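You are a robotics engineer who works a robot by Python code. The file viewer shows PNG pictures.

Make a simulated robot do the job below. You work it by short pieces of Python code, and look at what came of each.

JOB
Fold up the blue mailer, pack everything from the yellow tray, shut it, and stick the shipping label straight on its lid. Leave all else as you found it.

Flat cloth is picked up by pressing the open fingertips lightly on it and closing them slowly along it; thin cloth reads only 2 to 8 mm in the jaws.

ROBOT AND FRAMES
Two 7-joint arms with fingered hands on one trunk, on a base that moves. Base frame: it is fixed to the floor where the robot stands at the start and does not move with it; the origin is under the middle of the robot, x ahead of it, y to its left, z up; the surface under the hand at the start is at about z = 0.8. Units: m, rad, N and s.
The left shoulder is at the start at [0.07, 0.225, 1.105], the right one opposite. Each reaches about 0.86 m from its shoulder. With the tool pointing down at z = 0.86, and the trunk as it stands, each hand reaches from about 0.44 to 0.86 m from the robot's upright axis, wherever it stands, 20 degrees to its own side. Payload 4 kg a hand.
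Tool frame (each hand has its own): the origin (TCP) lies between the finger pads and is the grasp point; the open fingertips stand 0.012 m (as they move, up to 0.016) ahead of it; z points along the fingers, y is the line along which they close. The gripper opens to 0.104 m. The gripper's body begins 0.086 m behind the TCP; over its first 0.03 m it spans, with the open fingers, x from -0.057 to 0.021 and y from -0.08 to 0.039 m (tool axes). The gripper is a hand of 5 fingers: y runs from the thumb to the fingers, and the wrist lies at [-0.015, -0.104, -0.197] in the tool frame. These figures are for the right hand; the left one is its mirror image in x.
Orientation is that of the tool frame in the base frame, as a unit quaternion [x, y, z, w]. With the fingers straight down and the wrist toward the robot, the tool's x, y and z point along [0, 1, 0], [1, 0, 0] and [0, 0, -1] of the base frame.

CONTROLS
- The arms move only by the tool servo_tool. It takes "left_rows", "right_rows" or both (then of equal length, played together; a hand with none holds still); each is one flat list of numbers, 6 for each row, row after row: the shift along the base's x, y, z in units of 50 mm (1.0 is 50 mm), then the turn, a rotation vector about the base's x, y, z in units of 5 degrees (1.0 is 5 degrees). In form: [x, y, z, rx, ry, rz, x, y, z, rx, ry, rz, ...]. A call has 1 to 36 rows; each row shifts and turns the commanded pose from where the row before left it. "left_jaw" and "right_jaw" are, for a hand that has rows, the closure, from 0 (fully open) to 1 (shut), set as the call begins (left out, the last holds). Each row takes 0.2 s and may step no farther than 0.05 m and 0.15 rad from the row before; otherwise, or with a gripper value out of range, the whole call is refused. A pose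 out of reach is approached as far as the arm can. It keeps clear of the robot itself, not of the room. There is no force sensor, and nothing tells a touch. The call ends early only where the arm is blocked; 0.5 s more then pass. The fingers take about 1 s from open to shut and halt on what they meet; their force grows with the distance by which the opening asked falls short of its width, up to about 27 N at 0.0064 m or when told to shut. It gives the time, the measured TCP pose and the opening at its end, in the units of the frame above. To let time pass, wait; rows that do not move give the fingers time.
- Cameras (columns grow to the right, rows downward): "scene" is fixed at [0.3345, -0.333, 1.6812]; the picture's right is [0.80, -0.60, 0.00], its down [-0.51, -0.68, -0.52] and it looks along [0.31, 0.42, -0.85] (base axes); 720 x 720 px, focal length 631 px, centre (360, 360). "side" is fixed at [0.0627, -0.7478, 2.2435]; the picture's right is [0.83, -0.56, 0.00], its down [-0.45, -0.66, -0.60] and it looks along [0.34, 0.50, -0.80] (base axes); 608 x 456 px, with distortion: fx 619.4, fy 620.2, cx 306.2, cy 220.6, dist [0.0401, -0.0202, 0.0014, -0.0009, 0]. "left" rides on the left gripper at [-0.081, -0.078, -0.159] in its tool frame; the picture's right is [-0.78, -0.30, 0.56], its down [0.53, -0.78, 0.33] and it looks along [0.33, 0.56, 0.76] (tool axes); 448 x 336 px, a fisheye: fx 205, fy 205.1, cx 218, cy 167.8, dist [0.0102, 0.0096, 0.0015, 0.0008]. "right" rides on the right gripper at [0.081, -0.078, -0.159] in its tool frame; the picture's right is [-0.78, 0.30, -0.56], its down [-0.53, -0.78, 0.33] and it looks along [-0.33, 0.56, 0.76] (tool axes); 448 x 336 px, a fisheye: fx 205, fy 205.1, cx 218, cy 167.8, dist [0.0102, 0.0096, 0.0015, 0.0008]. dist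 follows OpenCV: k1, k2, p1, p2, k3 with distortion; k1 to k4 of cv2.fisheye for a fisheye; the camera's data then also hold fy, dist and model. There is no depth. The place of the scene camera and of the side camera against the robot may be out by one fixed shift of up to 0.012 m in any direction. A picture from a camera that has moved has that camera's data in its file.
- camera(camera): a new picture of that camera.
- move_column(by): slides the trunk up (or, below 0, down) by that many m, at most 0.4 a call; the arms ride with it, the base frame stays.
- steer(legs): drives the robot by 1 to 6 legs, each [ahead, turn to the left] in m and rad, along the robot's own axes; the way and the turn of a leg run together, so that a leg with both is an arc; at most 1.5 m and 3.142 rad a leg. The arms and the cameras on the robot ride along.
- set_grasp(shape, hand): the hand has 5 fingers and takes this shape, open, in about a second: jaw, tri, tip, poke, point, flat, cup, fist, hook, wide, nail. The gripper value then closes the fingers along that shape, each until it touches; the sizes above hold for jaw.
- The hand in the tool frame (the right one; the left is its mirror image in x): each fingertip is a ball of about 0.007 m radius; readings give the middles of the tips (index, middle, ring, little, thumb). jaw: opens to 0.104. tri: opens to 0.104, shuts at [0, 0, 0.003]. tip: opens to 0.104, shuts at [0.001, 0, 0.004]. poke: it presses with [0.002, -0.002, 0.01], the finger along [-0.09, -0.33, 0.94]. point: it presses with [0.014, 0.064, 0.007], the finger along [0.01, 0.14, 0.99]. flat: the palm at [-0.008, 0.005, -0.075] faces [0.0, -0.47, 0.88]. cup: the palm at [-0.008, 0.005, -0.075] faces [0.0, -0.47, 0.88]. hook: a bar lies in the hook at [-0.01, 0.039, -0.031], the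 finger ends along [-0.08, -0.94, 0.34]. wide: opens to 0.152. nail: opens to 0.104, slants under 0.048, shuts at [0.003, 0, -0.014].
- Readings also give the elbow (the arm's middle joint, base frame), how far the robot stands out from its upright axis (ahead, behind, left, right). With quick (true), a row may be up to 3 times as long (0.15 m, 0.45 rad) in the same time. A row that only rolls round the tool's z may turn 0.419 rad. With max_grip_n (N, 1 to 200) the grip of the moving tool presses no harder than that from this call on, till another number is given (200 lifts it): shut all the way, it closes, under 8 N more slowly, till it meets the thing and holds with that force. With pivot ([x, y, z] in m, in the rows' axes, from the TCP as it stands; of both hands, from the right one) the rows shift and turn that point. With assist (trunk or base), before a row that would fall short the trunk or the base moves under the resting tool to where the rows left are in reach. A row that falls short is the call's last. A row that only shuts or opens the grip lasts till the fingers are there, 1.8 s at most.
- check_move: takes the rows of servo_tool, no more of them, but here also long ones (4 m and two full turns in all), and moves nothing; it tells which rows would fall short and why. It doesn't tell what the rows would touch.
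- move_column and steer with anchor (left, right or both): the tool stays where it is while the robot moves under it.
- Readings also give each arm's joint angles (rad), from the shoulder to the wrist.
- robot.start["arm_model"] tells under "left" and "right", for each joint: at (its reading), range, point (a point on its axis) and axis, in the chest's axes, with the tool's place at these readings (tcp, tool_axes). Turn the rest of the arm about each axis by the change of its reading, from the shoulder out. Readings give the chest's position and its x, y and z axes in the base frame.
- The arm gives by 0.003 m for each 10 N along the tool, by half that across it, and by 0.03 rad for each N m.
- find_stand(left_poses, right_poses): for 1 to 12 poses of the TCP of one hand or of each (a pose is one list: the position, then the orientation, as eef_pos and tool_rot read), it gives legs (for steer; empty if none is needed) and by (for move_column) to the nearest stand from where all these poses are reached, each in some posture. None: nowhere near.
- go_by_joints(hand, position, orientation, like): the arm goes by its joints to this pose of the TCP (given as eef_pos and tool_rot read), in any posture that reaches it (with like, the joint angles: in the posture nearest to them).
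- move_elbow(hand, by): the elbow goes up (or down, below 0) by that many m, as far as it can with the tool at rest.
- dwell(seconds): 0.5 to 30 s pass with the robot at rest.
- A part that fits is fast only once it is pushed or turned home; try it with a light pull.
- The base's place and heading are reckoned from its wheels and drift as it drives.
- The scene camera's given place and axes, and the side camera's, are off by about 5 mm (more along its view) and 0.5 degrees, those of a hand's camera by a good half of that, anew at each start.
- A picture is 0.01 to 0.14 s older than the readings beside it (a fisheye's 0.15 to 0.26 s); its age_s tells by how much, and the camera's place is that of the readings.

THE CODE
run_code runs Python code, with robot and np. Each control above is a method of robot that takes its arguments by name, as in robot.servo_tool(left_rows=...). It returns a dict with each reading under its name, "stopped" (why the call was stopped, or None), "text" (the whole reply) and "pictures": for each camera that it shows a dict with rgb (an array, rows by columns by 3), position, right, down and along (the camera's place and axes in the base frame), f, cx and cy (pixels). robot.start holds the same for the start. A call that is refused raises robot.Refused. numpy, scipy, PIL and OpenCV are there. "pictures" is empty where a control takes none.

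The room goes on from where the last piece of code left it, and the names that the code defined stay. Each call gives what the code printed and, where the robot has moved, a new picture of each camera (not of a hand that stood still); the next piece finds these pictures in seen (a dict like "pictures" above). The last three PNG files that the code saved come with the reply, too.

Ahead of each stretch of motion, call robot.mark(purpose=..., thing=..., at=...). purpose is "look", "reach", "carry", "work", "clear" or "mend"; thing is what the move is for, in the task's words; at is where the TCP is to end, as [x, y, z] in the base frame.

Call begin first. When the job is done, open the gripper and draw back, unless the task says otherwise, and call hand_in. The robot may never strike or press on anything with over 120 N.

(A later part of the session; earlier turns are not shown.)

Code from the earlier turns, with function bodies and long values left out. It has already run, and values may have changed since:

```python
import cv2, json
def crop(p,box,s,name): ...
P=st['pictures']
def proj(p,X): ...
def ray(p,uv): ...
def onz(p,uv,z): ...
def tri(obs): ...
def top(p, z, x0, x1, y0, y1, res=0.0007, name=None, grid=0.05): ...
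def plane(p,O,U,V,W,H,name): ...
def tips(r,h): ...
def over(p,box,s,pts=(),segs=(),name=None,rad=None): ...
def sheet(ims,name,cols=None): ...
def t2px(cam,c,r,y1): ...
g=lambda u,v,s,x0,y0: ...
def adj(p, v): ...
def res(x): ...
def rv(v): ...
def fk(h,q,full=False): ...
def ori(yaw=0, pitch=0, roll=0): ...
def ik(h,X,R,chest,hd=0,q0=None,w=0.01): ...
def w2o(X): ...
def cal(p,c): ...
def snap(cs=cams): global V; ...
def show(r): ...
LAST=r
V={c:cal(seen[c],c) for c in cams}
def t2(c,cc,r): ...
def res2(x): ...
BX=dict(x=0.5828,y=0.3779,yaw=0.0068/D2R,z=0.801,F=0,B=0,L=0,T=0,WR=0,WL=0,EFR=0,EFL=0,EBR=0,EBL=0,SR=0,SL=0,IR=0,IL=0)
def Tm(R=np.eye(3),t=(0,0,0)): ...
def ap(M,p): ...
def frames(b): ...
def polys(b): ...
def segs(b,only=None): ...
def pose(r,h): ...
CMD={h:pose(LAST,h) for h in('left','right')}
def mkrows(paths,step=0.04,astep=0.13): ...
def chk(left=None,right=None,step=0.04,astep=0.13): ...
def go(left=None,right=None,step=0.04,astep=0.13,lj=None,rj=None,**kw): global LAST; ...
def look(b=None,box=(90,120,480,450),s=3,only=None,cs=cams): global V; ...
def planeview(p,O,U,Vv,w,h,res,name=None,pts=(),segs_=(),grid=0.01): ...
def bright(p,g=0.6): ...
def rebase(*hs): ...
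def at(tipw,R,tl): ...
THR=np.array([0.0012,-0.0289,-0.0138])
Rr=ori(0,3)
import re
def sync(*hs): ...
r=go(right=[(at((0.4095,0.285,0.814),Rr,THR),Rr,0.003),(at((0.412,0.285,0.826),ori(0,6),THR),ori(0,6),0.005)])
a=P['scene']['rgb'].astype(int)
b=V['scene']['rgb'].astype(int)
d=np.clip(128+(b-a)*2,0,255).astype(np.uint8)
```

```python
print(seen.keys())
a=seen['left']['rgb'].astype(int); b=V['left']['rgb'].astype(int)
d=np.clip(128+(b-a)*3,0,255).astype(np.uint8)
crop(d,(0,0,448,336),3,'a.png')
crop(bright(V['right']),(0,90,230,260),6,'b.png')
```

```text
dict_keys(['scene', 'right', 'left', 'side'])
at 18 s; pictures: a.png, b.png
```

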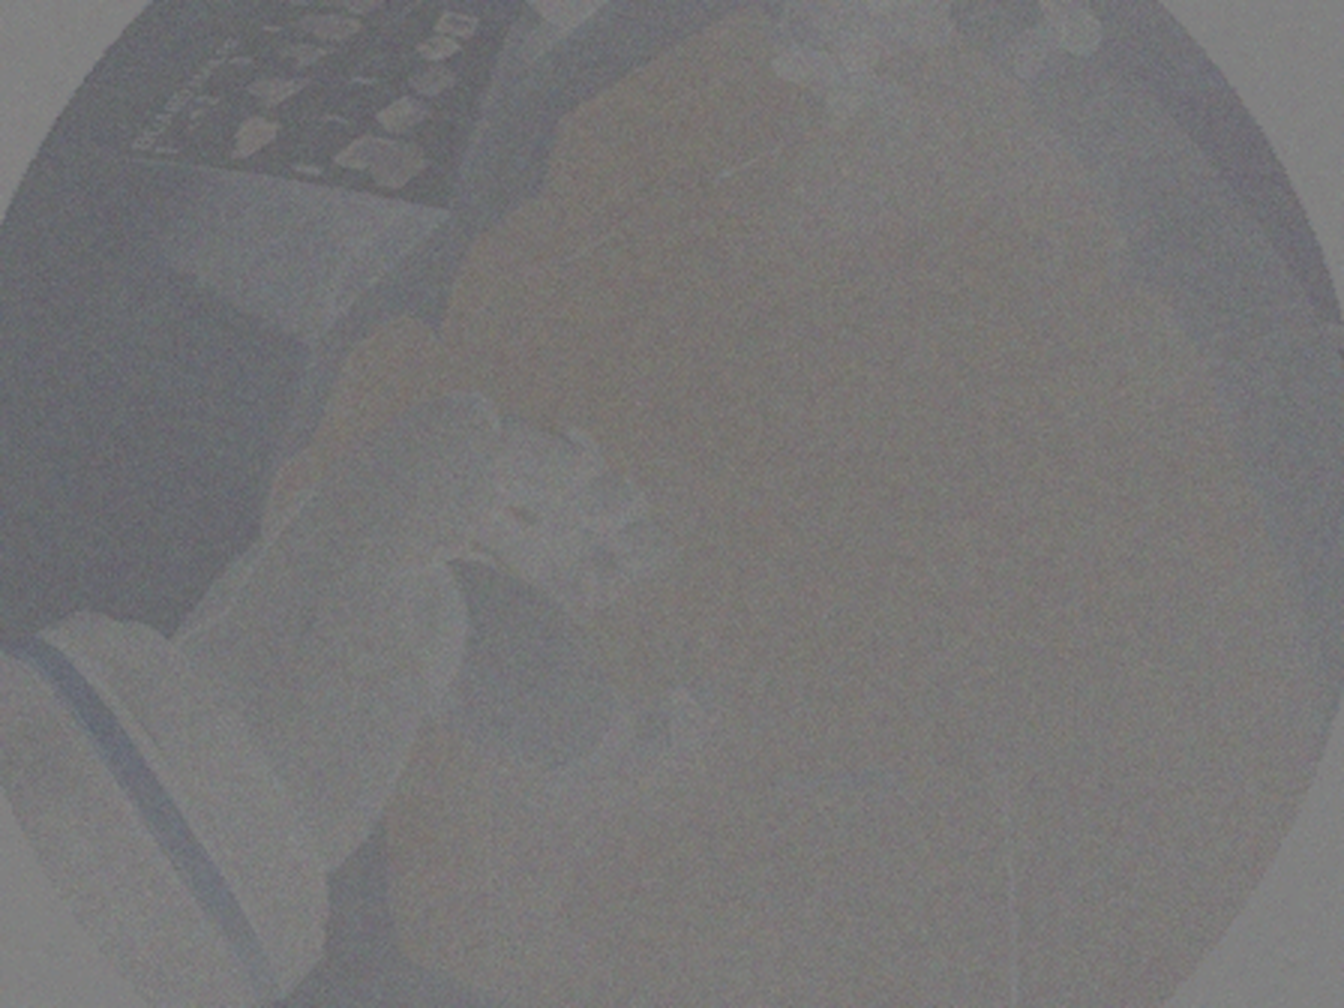

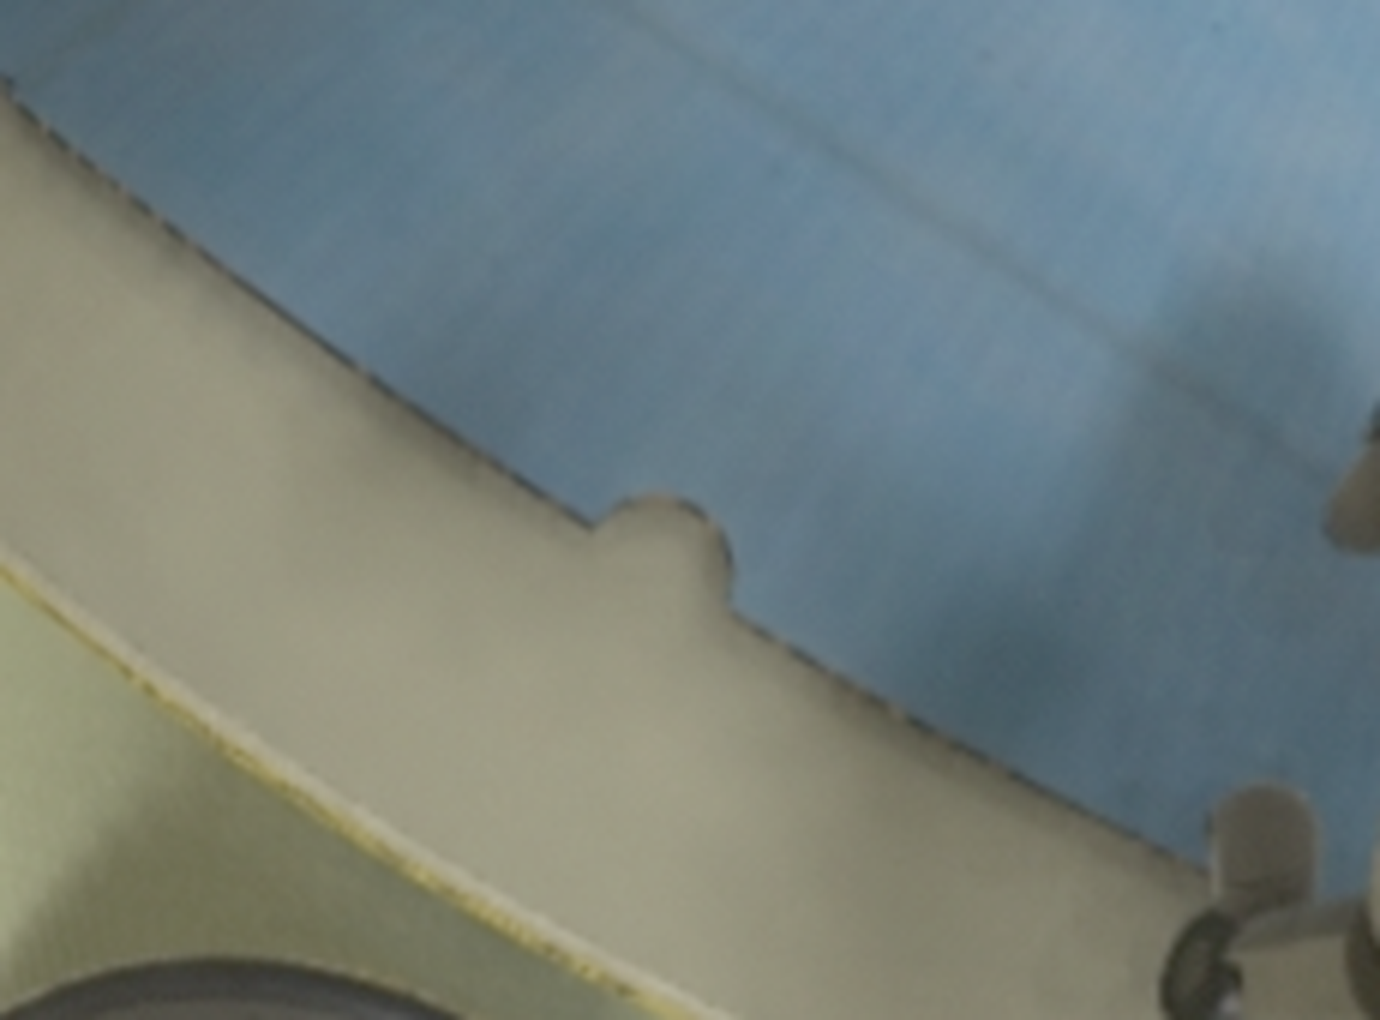

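```python
HIST=[]
_look=look
def look(*a,**k):
    _look(*a,**k); HIST.append((LAST,V))
BX['yaw']+=0.2
R8=ori(0,8)
def th(x,y,z,R=None,s=0.04): 
    R=R8 if R is None else R
    return (at((x,y,z),R,THR),R,s)
p=[th(0.397,0.35,0.826),th(0.397,0.405,0.815),th(0.398,0.405,0.8052,s=0.005),th(0.412,0.405,0.8052,s=0.004)]
r=chk(right=p)
if 'short' not in r['text']:
    robot.mark(purpose='mend',thing='front wall of the blue mailer: nail under its edge again',at=list(p[-1][0]))
    r=go(right=p); print(r['right_fingertips'],tips(r,'right'))
    look(BX)
    planeview(bright(V['left']),(0.43,0.405,0.82),(1,0,0),(0,0,1),0.14,0.07,0.00012,'a.png')
```

```text
10 rows: every row is in reach
right fingertips at the last pose, as now bent (base frame): [[0.468, 0.406, 0.814], [0.432, 0.395, 0.842], [0.428, 0.379, 0.849], [0.426, 0.367, 0.856], [0.413, 0.405, 0.807]]
right t 20.9 pos [0.4401 0.4043 0.7973] err mm [-2.4  0.5  1.7] deg [0.3 0.1 0.3] gap 0.0423 q [0.918, 0.199, -1.768, 2.096, 0.091, -1.831, 1.758] el [0.3905, 0.0906, 0.9741]
[[0.0021, 0.0283, -0.0141], [-0.0083, -0.004, -0.0474], [-0.0249, -0.0075, -0.0558], [-0.0369, -0.0082, -0.062], [0.0007, -0.0314, -0.0144]] [[0.4662 0.4064 0.8152]
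 [0.4296 0.3957 0.8436]
 [0.4251 0.379  0.8514]
 [0.4236 0.367  0.8574]
 [0.407  0.4048 0.8072]]
at 21 s; pictures: scene, right, side, b.png, c.png, a.png
```

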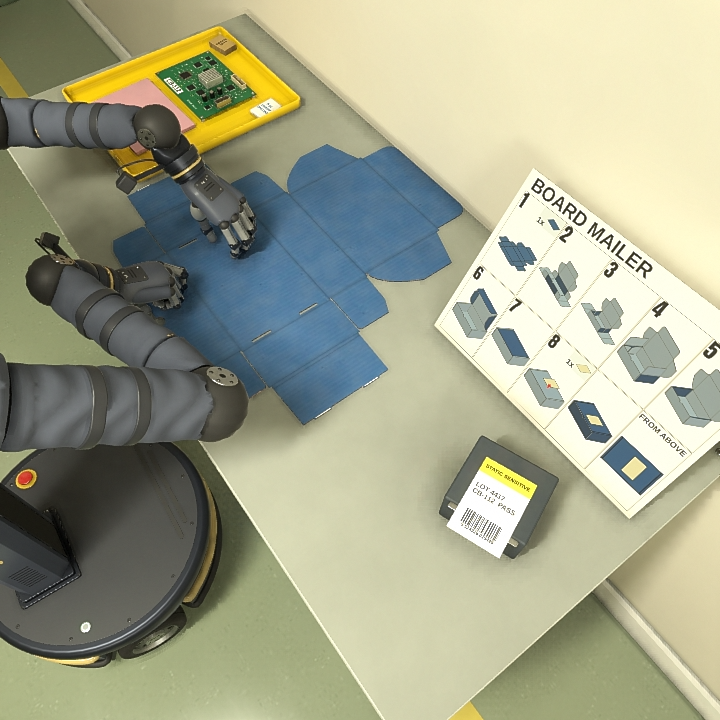

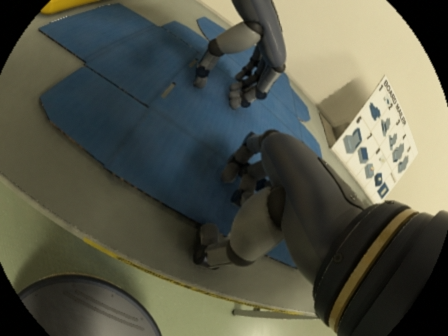

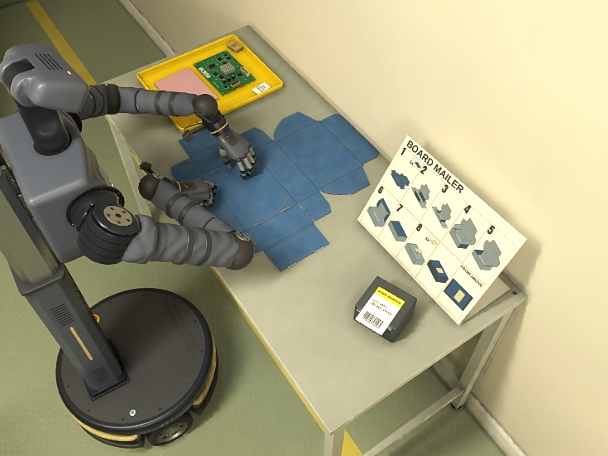

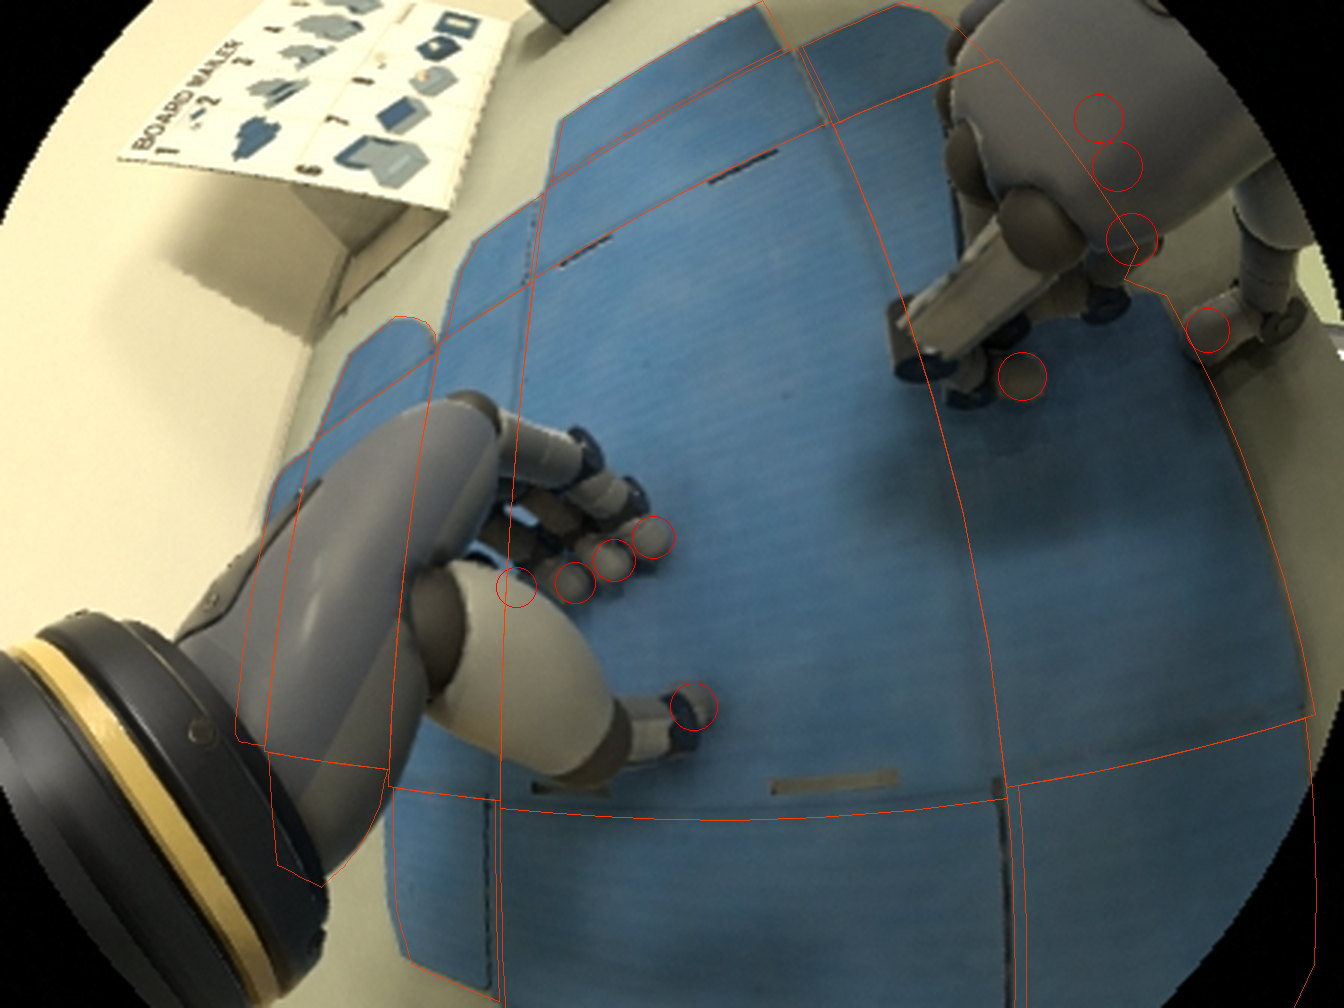

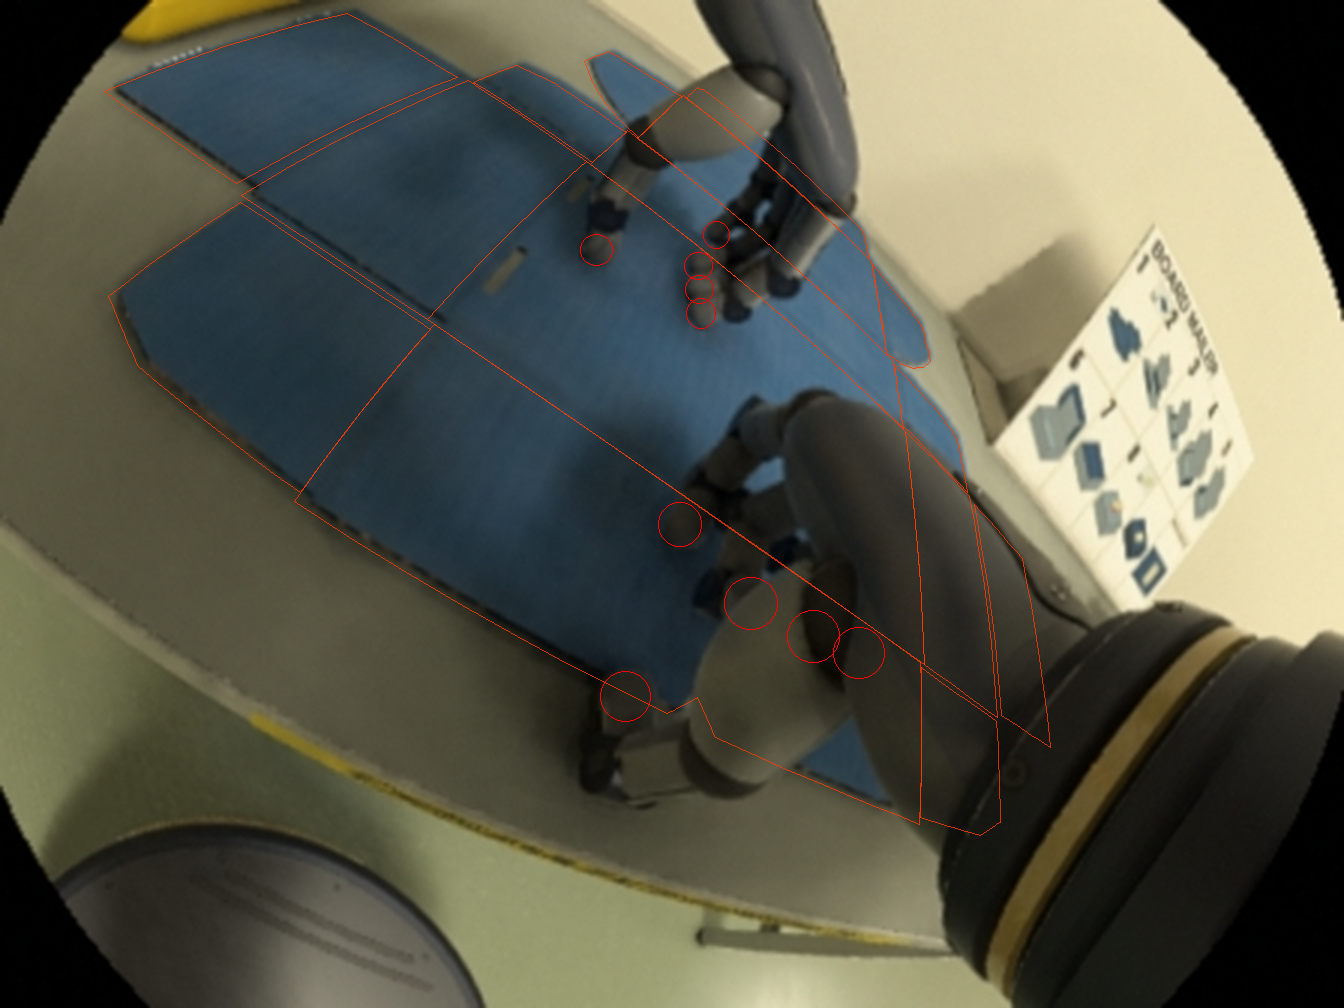

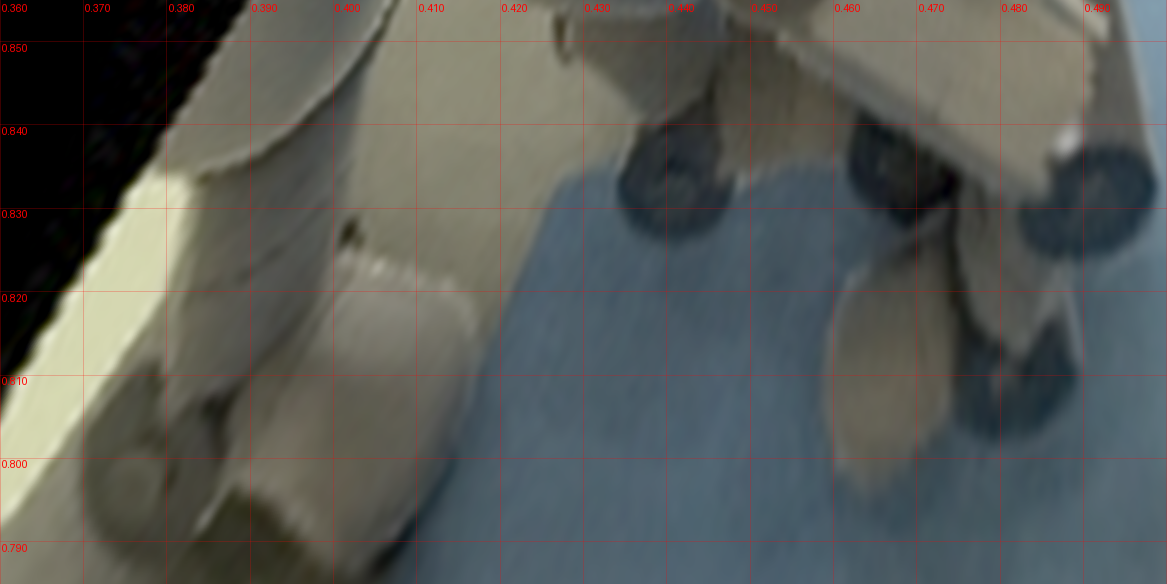

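```python
p=[th(0.413,0.405,0.813,s=0.003),th(0.417,0.405,0.823,s=0.004),th(0.423,0.405,0.831,s=0.005)]
robot.mark(purpose='work',thing='front wall of the blue mailer: lift its edge',at=list(p[-1][0]))
r=go(right=p); print(r['right_fingertips'],tips(r,'right'))
look(BX)
planeview(bright(V['left']),(0.43,0.405,0.82),(1,0,0),(0,0,1),0.14,0.07,0.00012,'a.png')
```

```text
right t 23.0 pos [0.4537 0.4032 0.822 ] err mm [ 0.2 -0.6  0.6] deg [ 0.2 -0.2  0.1] gap 0.0426 q [0.963, 0.199, -1.719, 2.121, 0.145, -1.854, 1.731] el [0.4005, 0.0903, 0.9853]
[[0.0021, 0.0283, -0.0141], [-0.0083, -0.004, -0.0474], [-0.0249, -0.0075, -0.0558], [-0.0369, -0.0082, -0.062], [0.001, -0.0301, -0.015]] [[0.4797 0.4053 0.84  ]
 [0.443  0.3947 0.8683]
 [0.4384 0.3781 0.8761]
 [0.4368 0.366  0.882 ]
 [0.4218 0.4041 0.8326]]
at 23 s; pictures: scene, right, side, b.png, c.png, a.png
```

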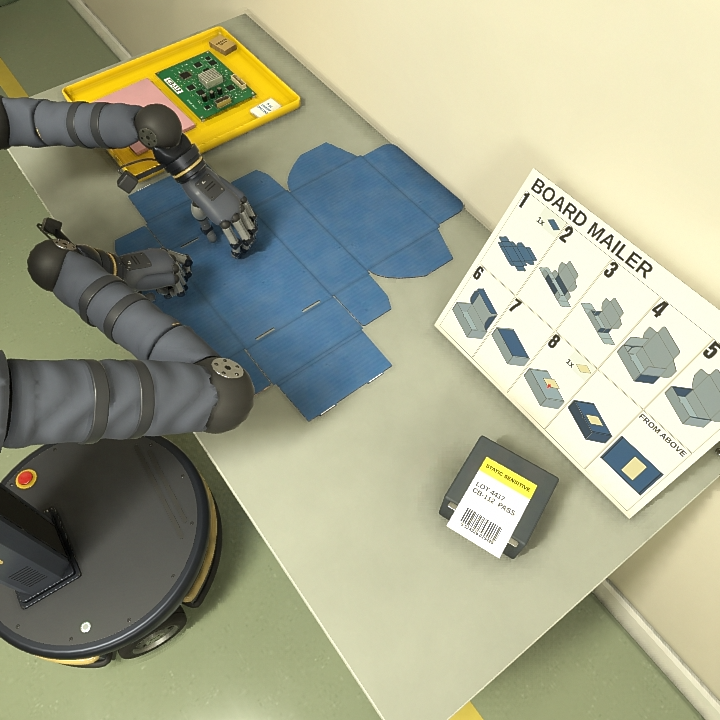

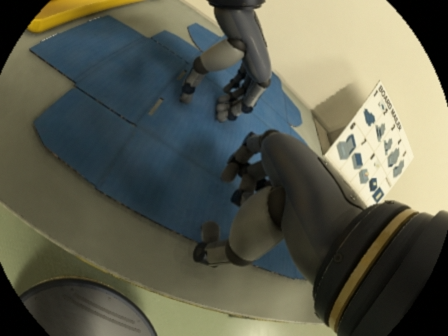

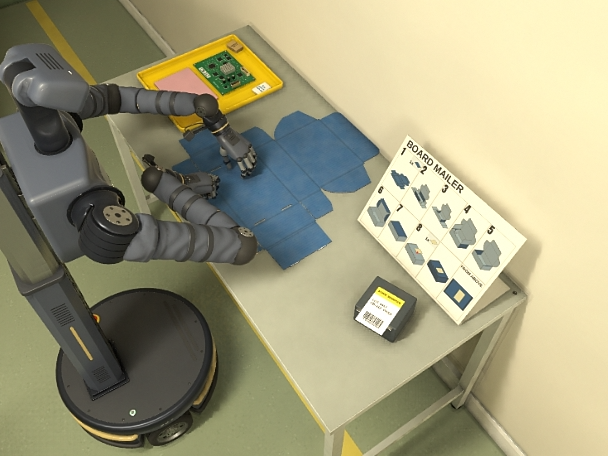

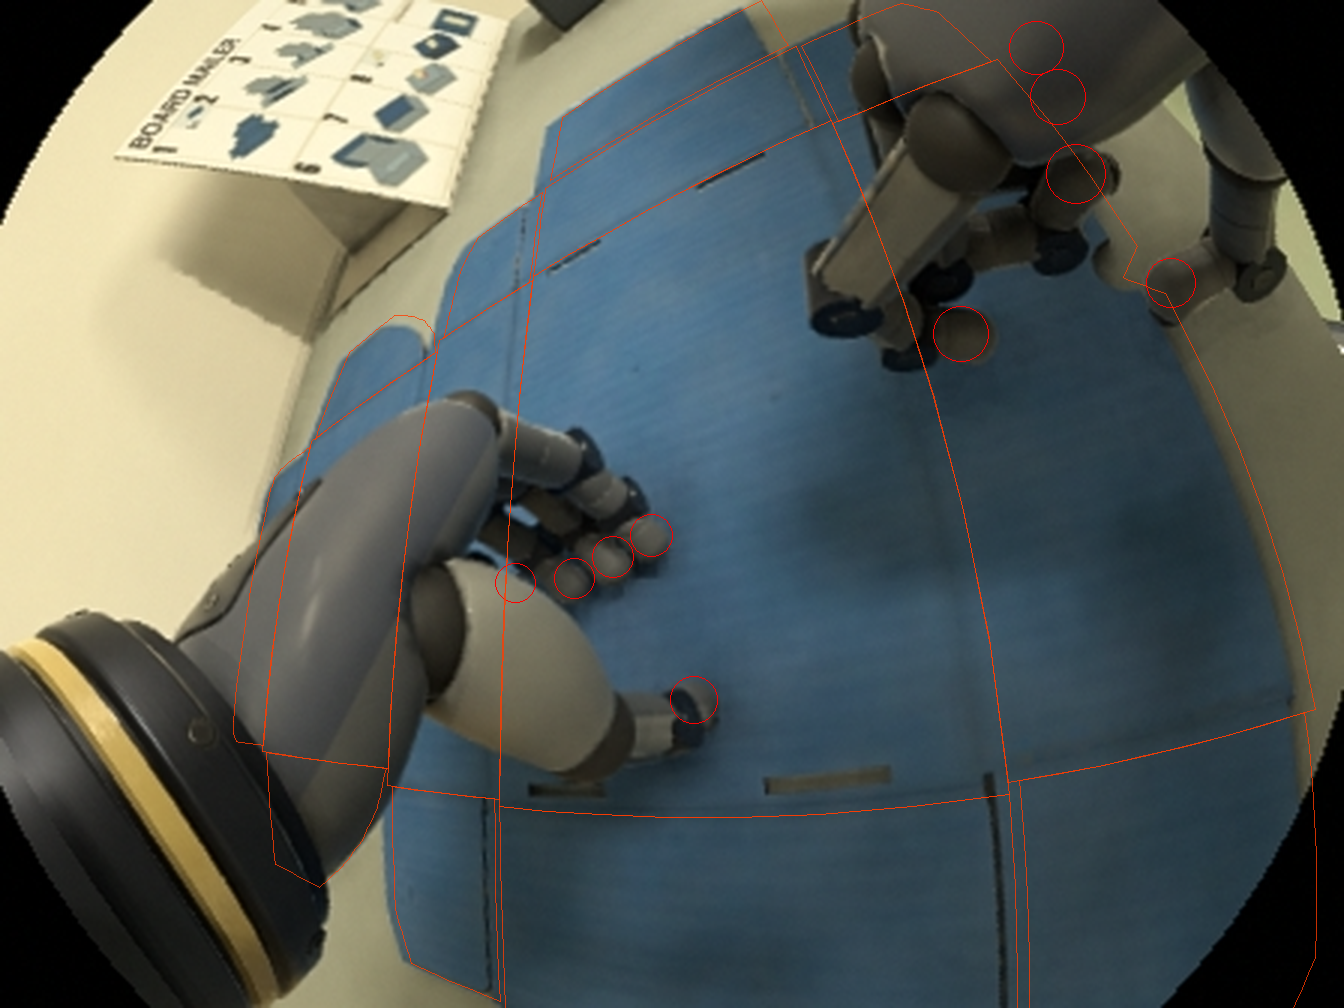

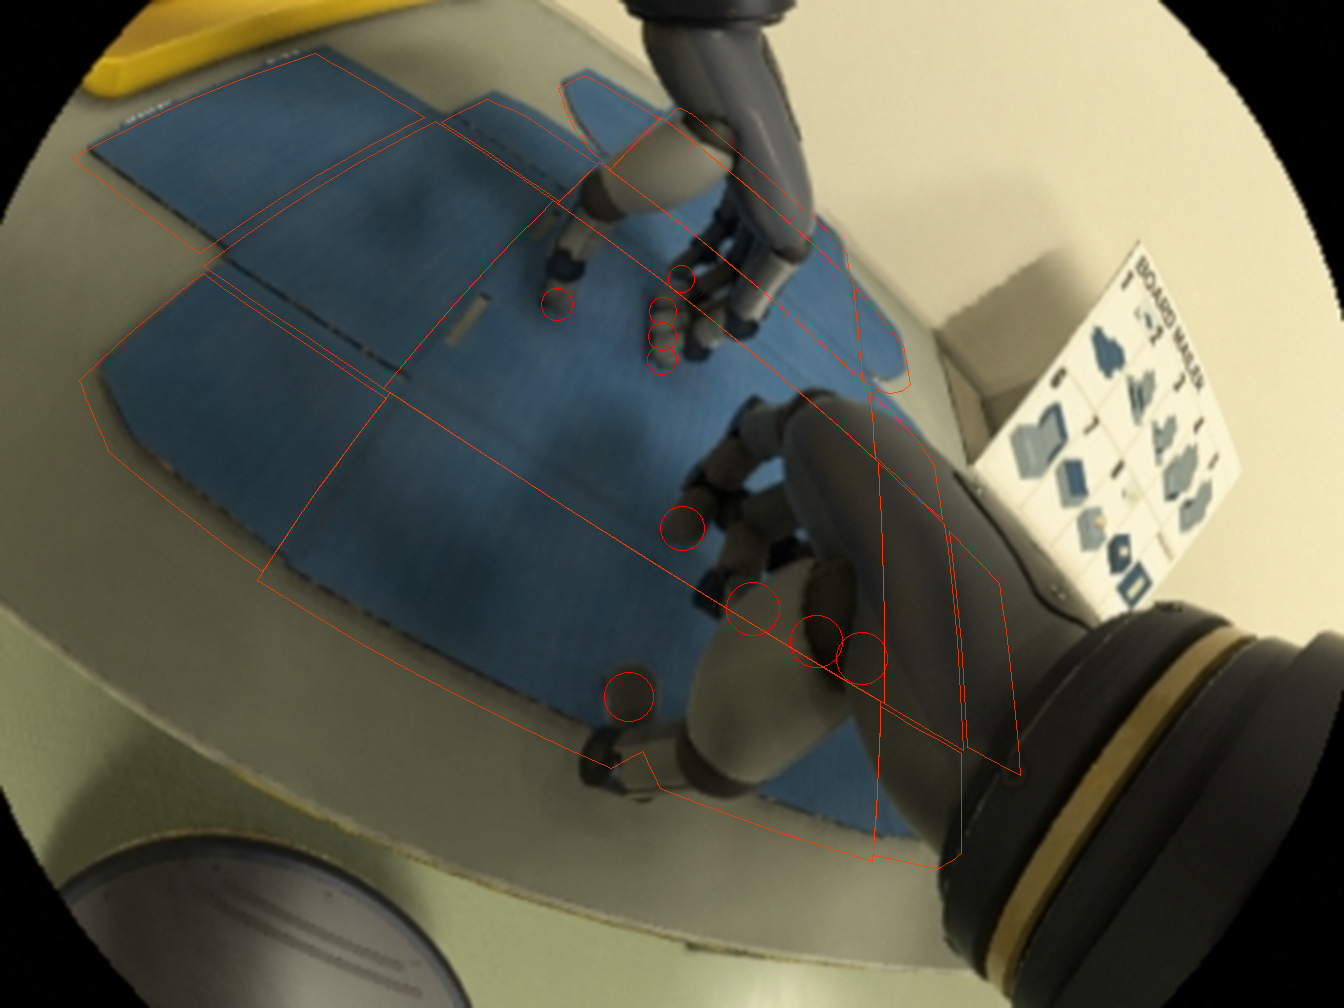

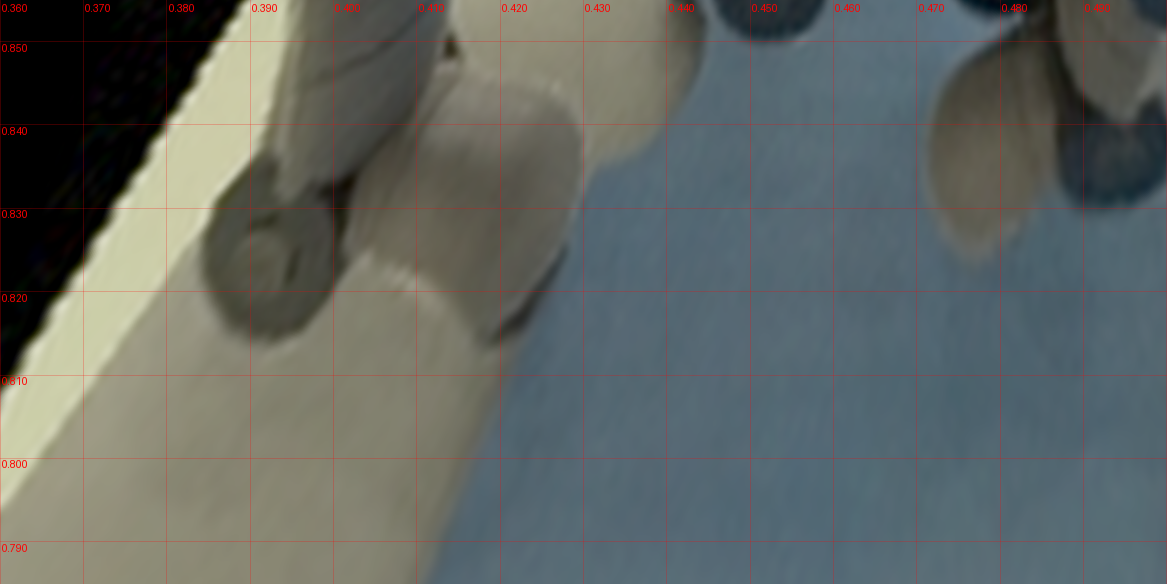

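```python
sync()
XL=CMD['left'][0].copy()
R0_=ori(0,0)
robot.mark(purpose='work',thing='blue mailer: draw it to the table edge',at=list(XL+[-0.085,0,-0.001]))
Lp=[(XL+[-0.002,0,-0.001],None),(XL+[-0.03,0,-0.001],None,0.008)]
Rp=[th(0.41,0.385,0.84,ori(0,6)),th(0.37,0.30,0.835,R0_)]
r=chk(left=Lp,right=Rp)
if 'short' not in r['text']:
    r=go(left=Lp,right=Rp); look(BX)
```

```text
sync left [ 0.4  0.1 -0.1]
sync right [ 0.1  0.  -0.2]
5 rows: every row is in reach
left fingertips at the last pose, as now bent (base frame): [[0.559, 0.422, 0.806], [0.574, 0.427, 0.807], [0.589, 0.432, 0.81], [0.606, 0.435, 0.822], [0.545, 0.478, 0.807]]
right fingertips at the last pose, as now bent (base frame): [[0.427, 0.301, 0.836], [0.395, 0.29, 0.869], [0.392, 0.274, 0.877], [0.391, 0.262, 0.884], [0.37, 0.3, 0.837]]
left t 24.5 pos [0.5568 0.4491 0.8139] err mm [ 1.6 -0.8  4.2] deg [-0.3 -0.5 -0.2] gap 0.0392 q [0.648, 0.71, -0.901, 1.88, 1.127, -1.098, -0.325] el [0.3378, 0.7935, 0.9732]
right t 24.5 pos [0.3979 0.2981 0.8235] err mm [-1.  -0.7  2.3] deg [ 0.3 -0.   0.2] gap 0.0426 q [0.939, 0.548, -1.726, 2.442, 0.213, -1.82, 1.728] el [0.3665, -0.0207, 1.0003]
at 24 s; pictures: scene, right, left, side, a.png, b.png, c.png
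```

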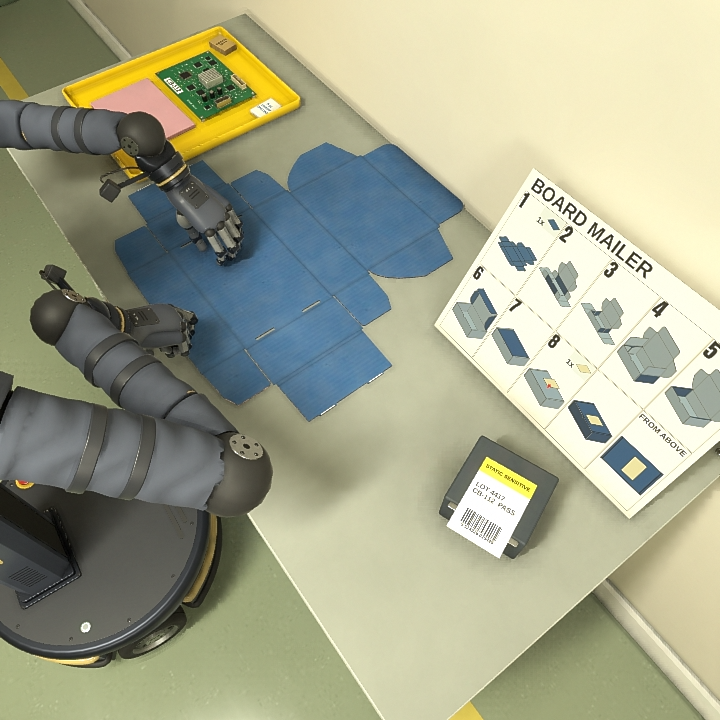

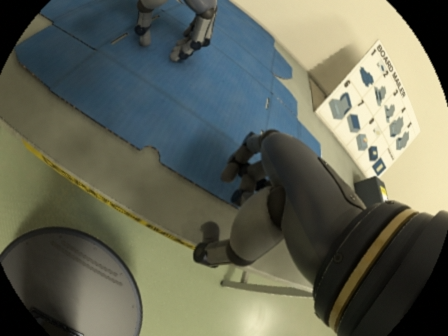

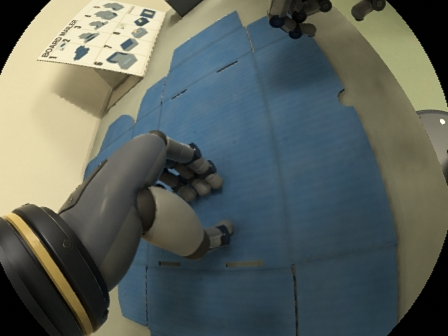

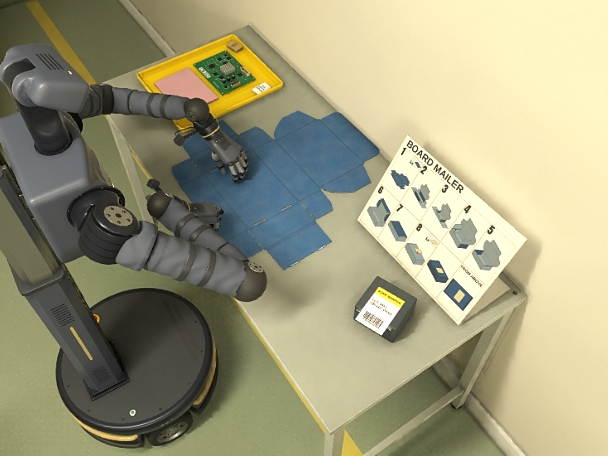

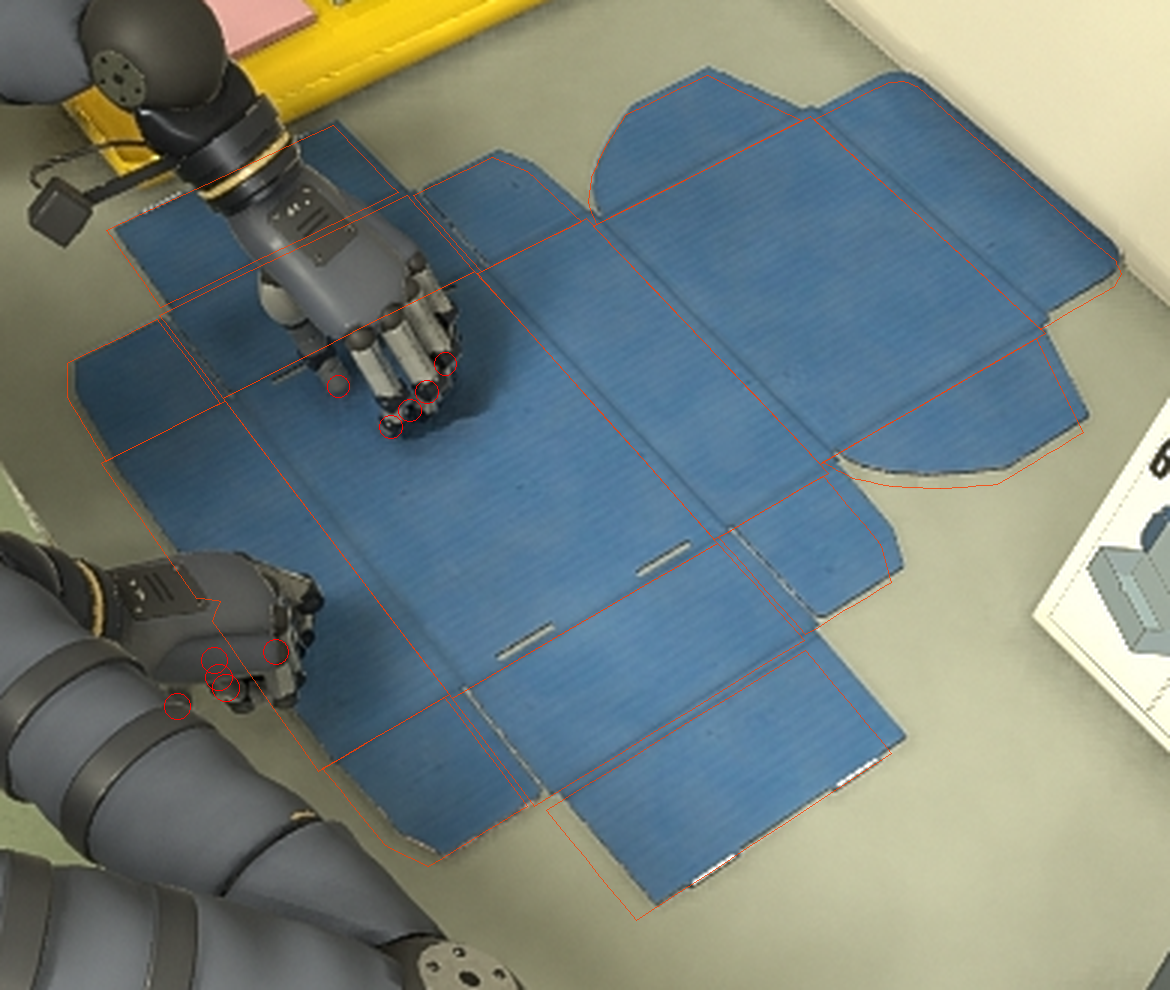

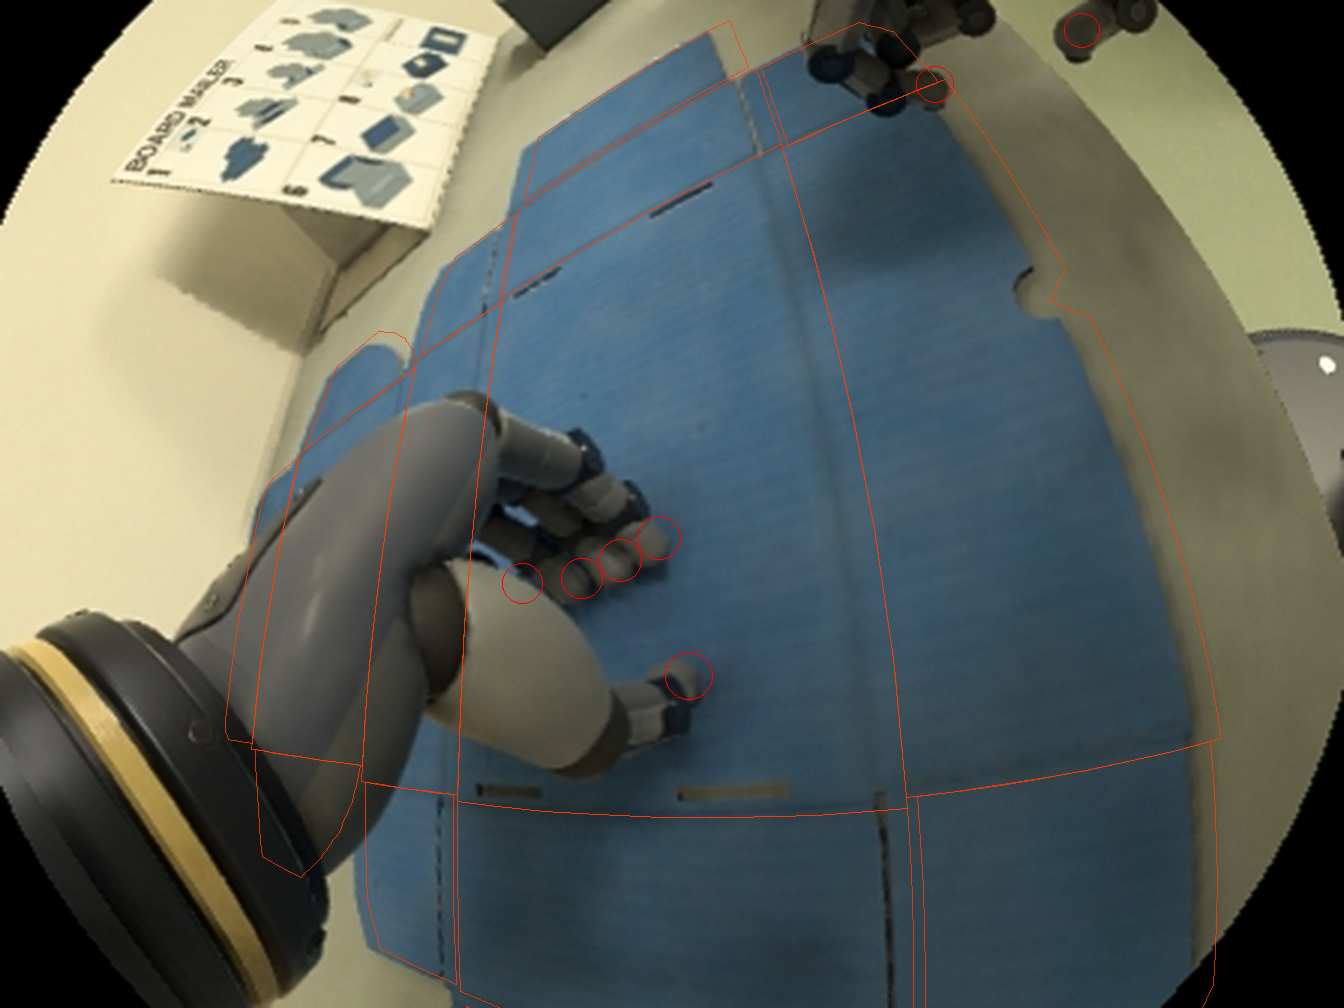

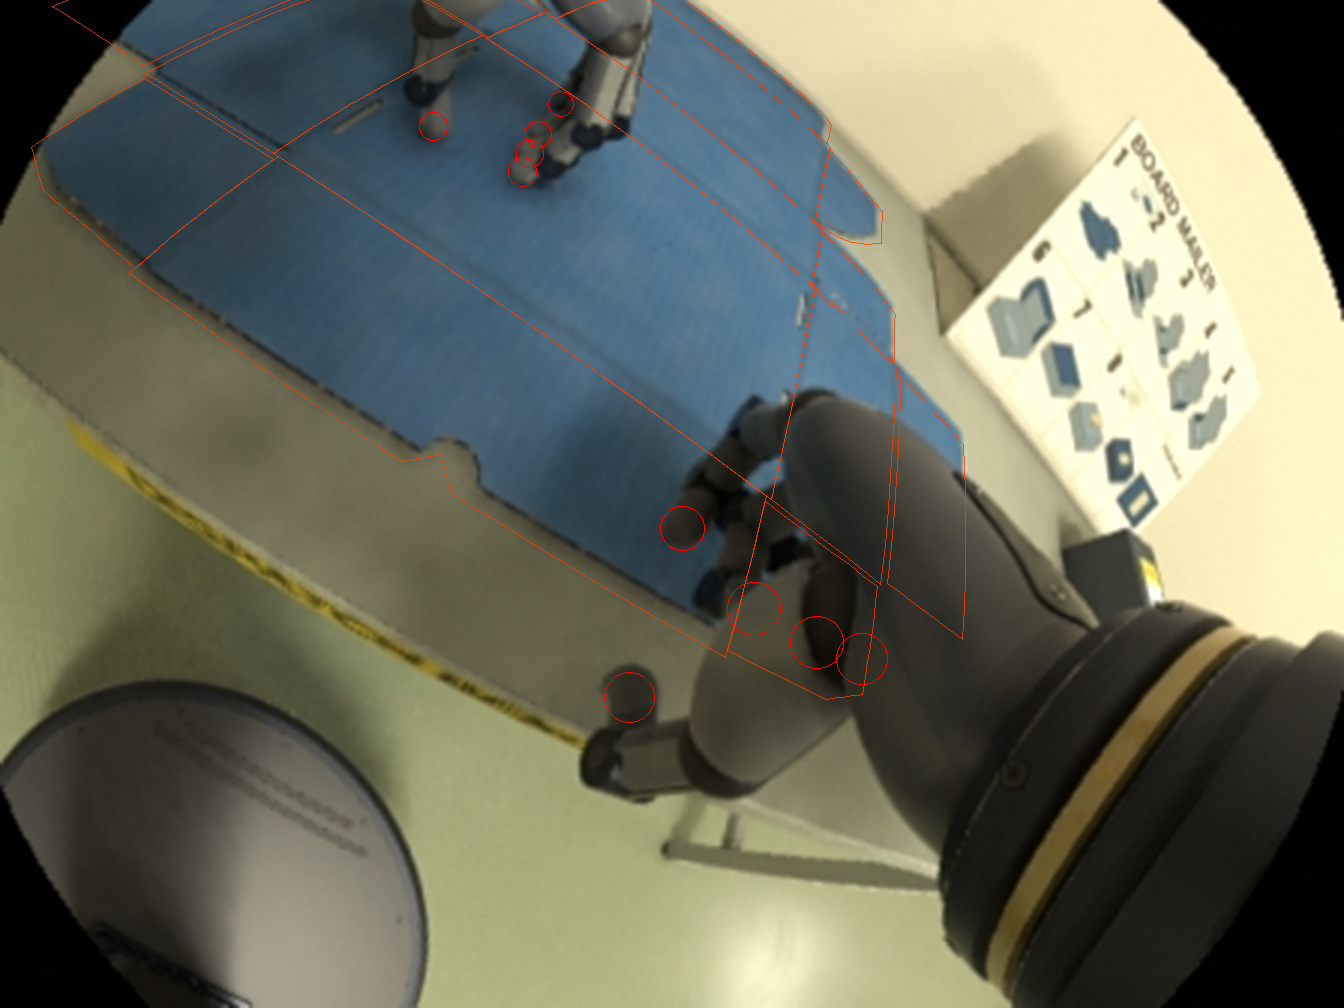

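```python
robot.mark(purpose='mend',thing='blue mailer: flat left hand onto its floor',at=[0.565,0.485,0.80])
go(left=[((0.558,0.465,0.828),None)])
r=robot.set_grasp(shape='flat',hand='left'); LAST=r
print(r['left_fingertips'],r['left_finger_gap'],tips(r,'left'))
BX.update(x=0.5895,y=0.379,yaw=1.5)
look(BX)
```

```text
left t 25.2 pos [0.5562 0.4652 0.8301] err mm [-1.8  0.2  2.1] deg [-0.1 -0.2 -0.2] gap 0.0405 q [0.661, 0.756, -0.874, 1.909, 1.178, -1.124, -0.333] el [0.3351, 0.8043, 0.983]
[[-0.0119, 0.0936, -0.0218], [0.0107, 0.1022, -0.016], [0.0324, 0.0953, -0.0209], [0.0541, 0.0717, -0.0322], [-0.0466, 0.053, -0.0465]] 0.096 [[0.5777 0.3731 0.8515]
 [0.6019 0.3727 0.8458]
 [0.62   0.3865 0.8508]
 [0.6324 0.4161 0.8622]
 [0.5312 0.3995 0.8761]]
at 26 s; pictures: scene, left, side, a.png, b.png, c.png
```

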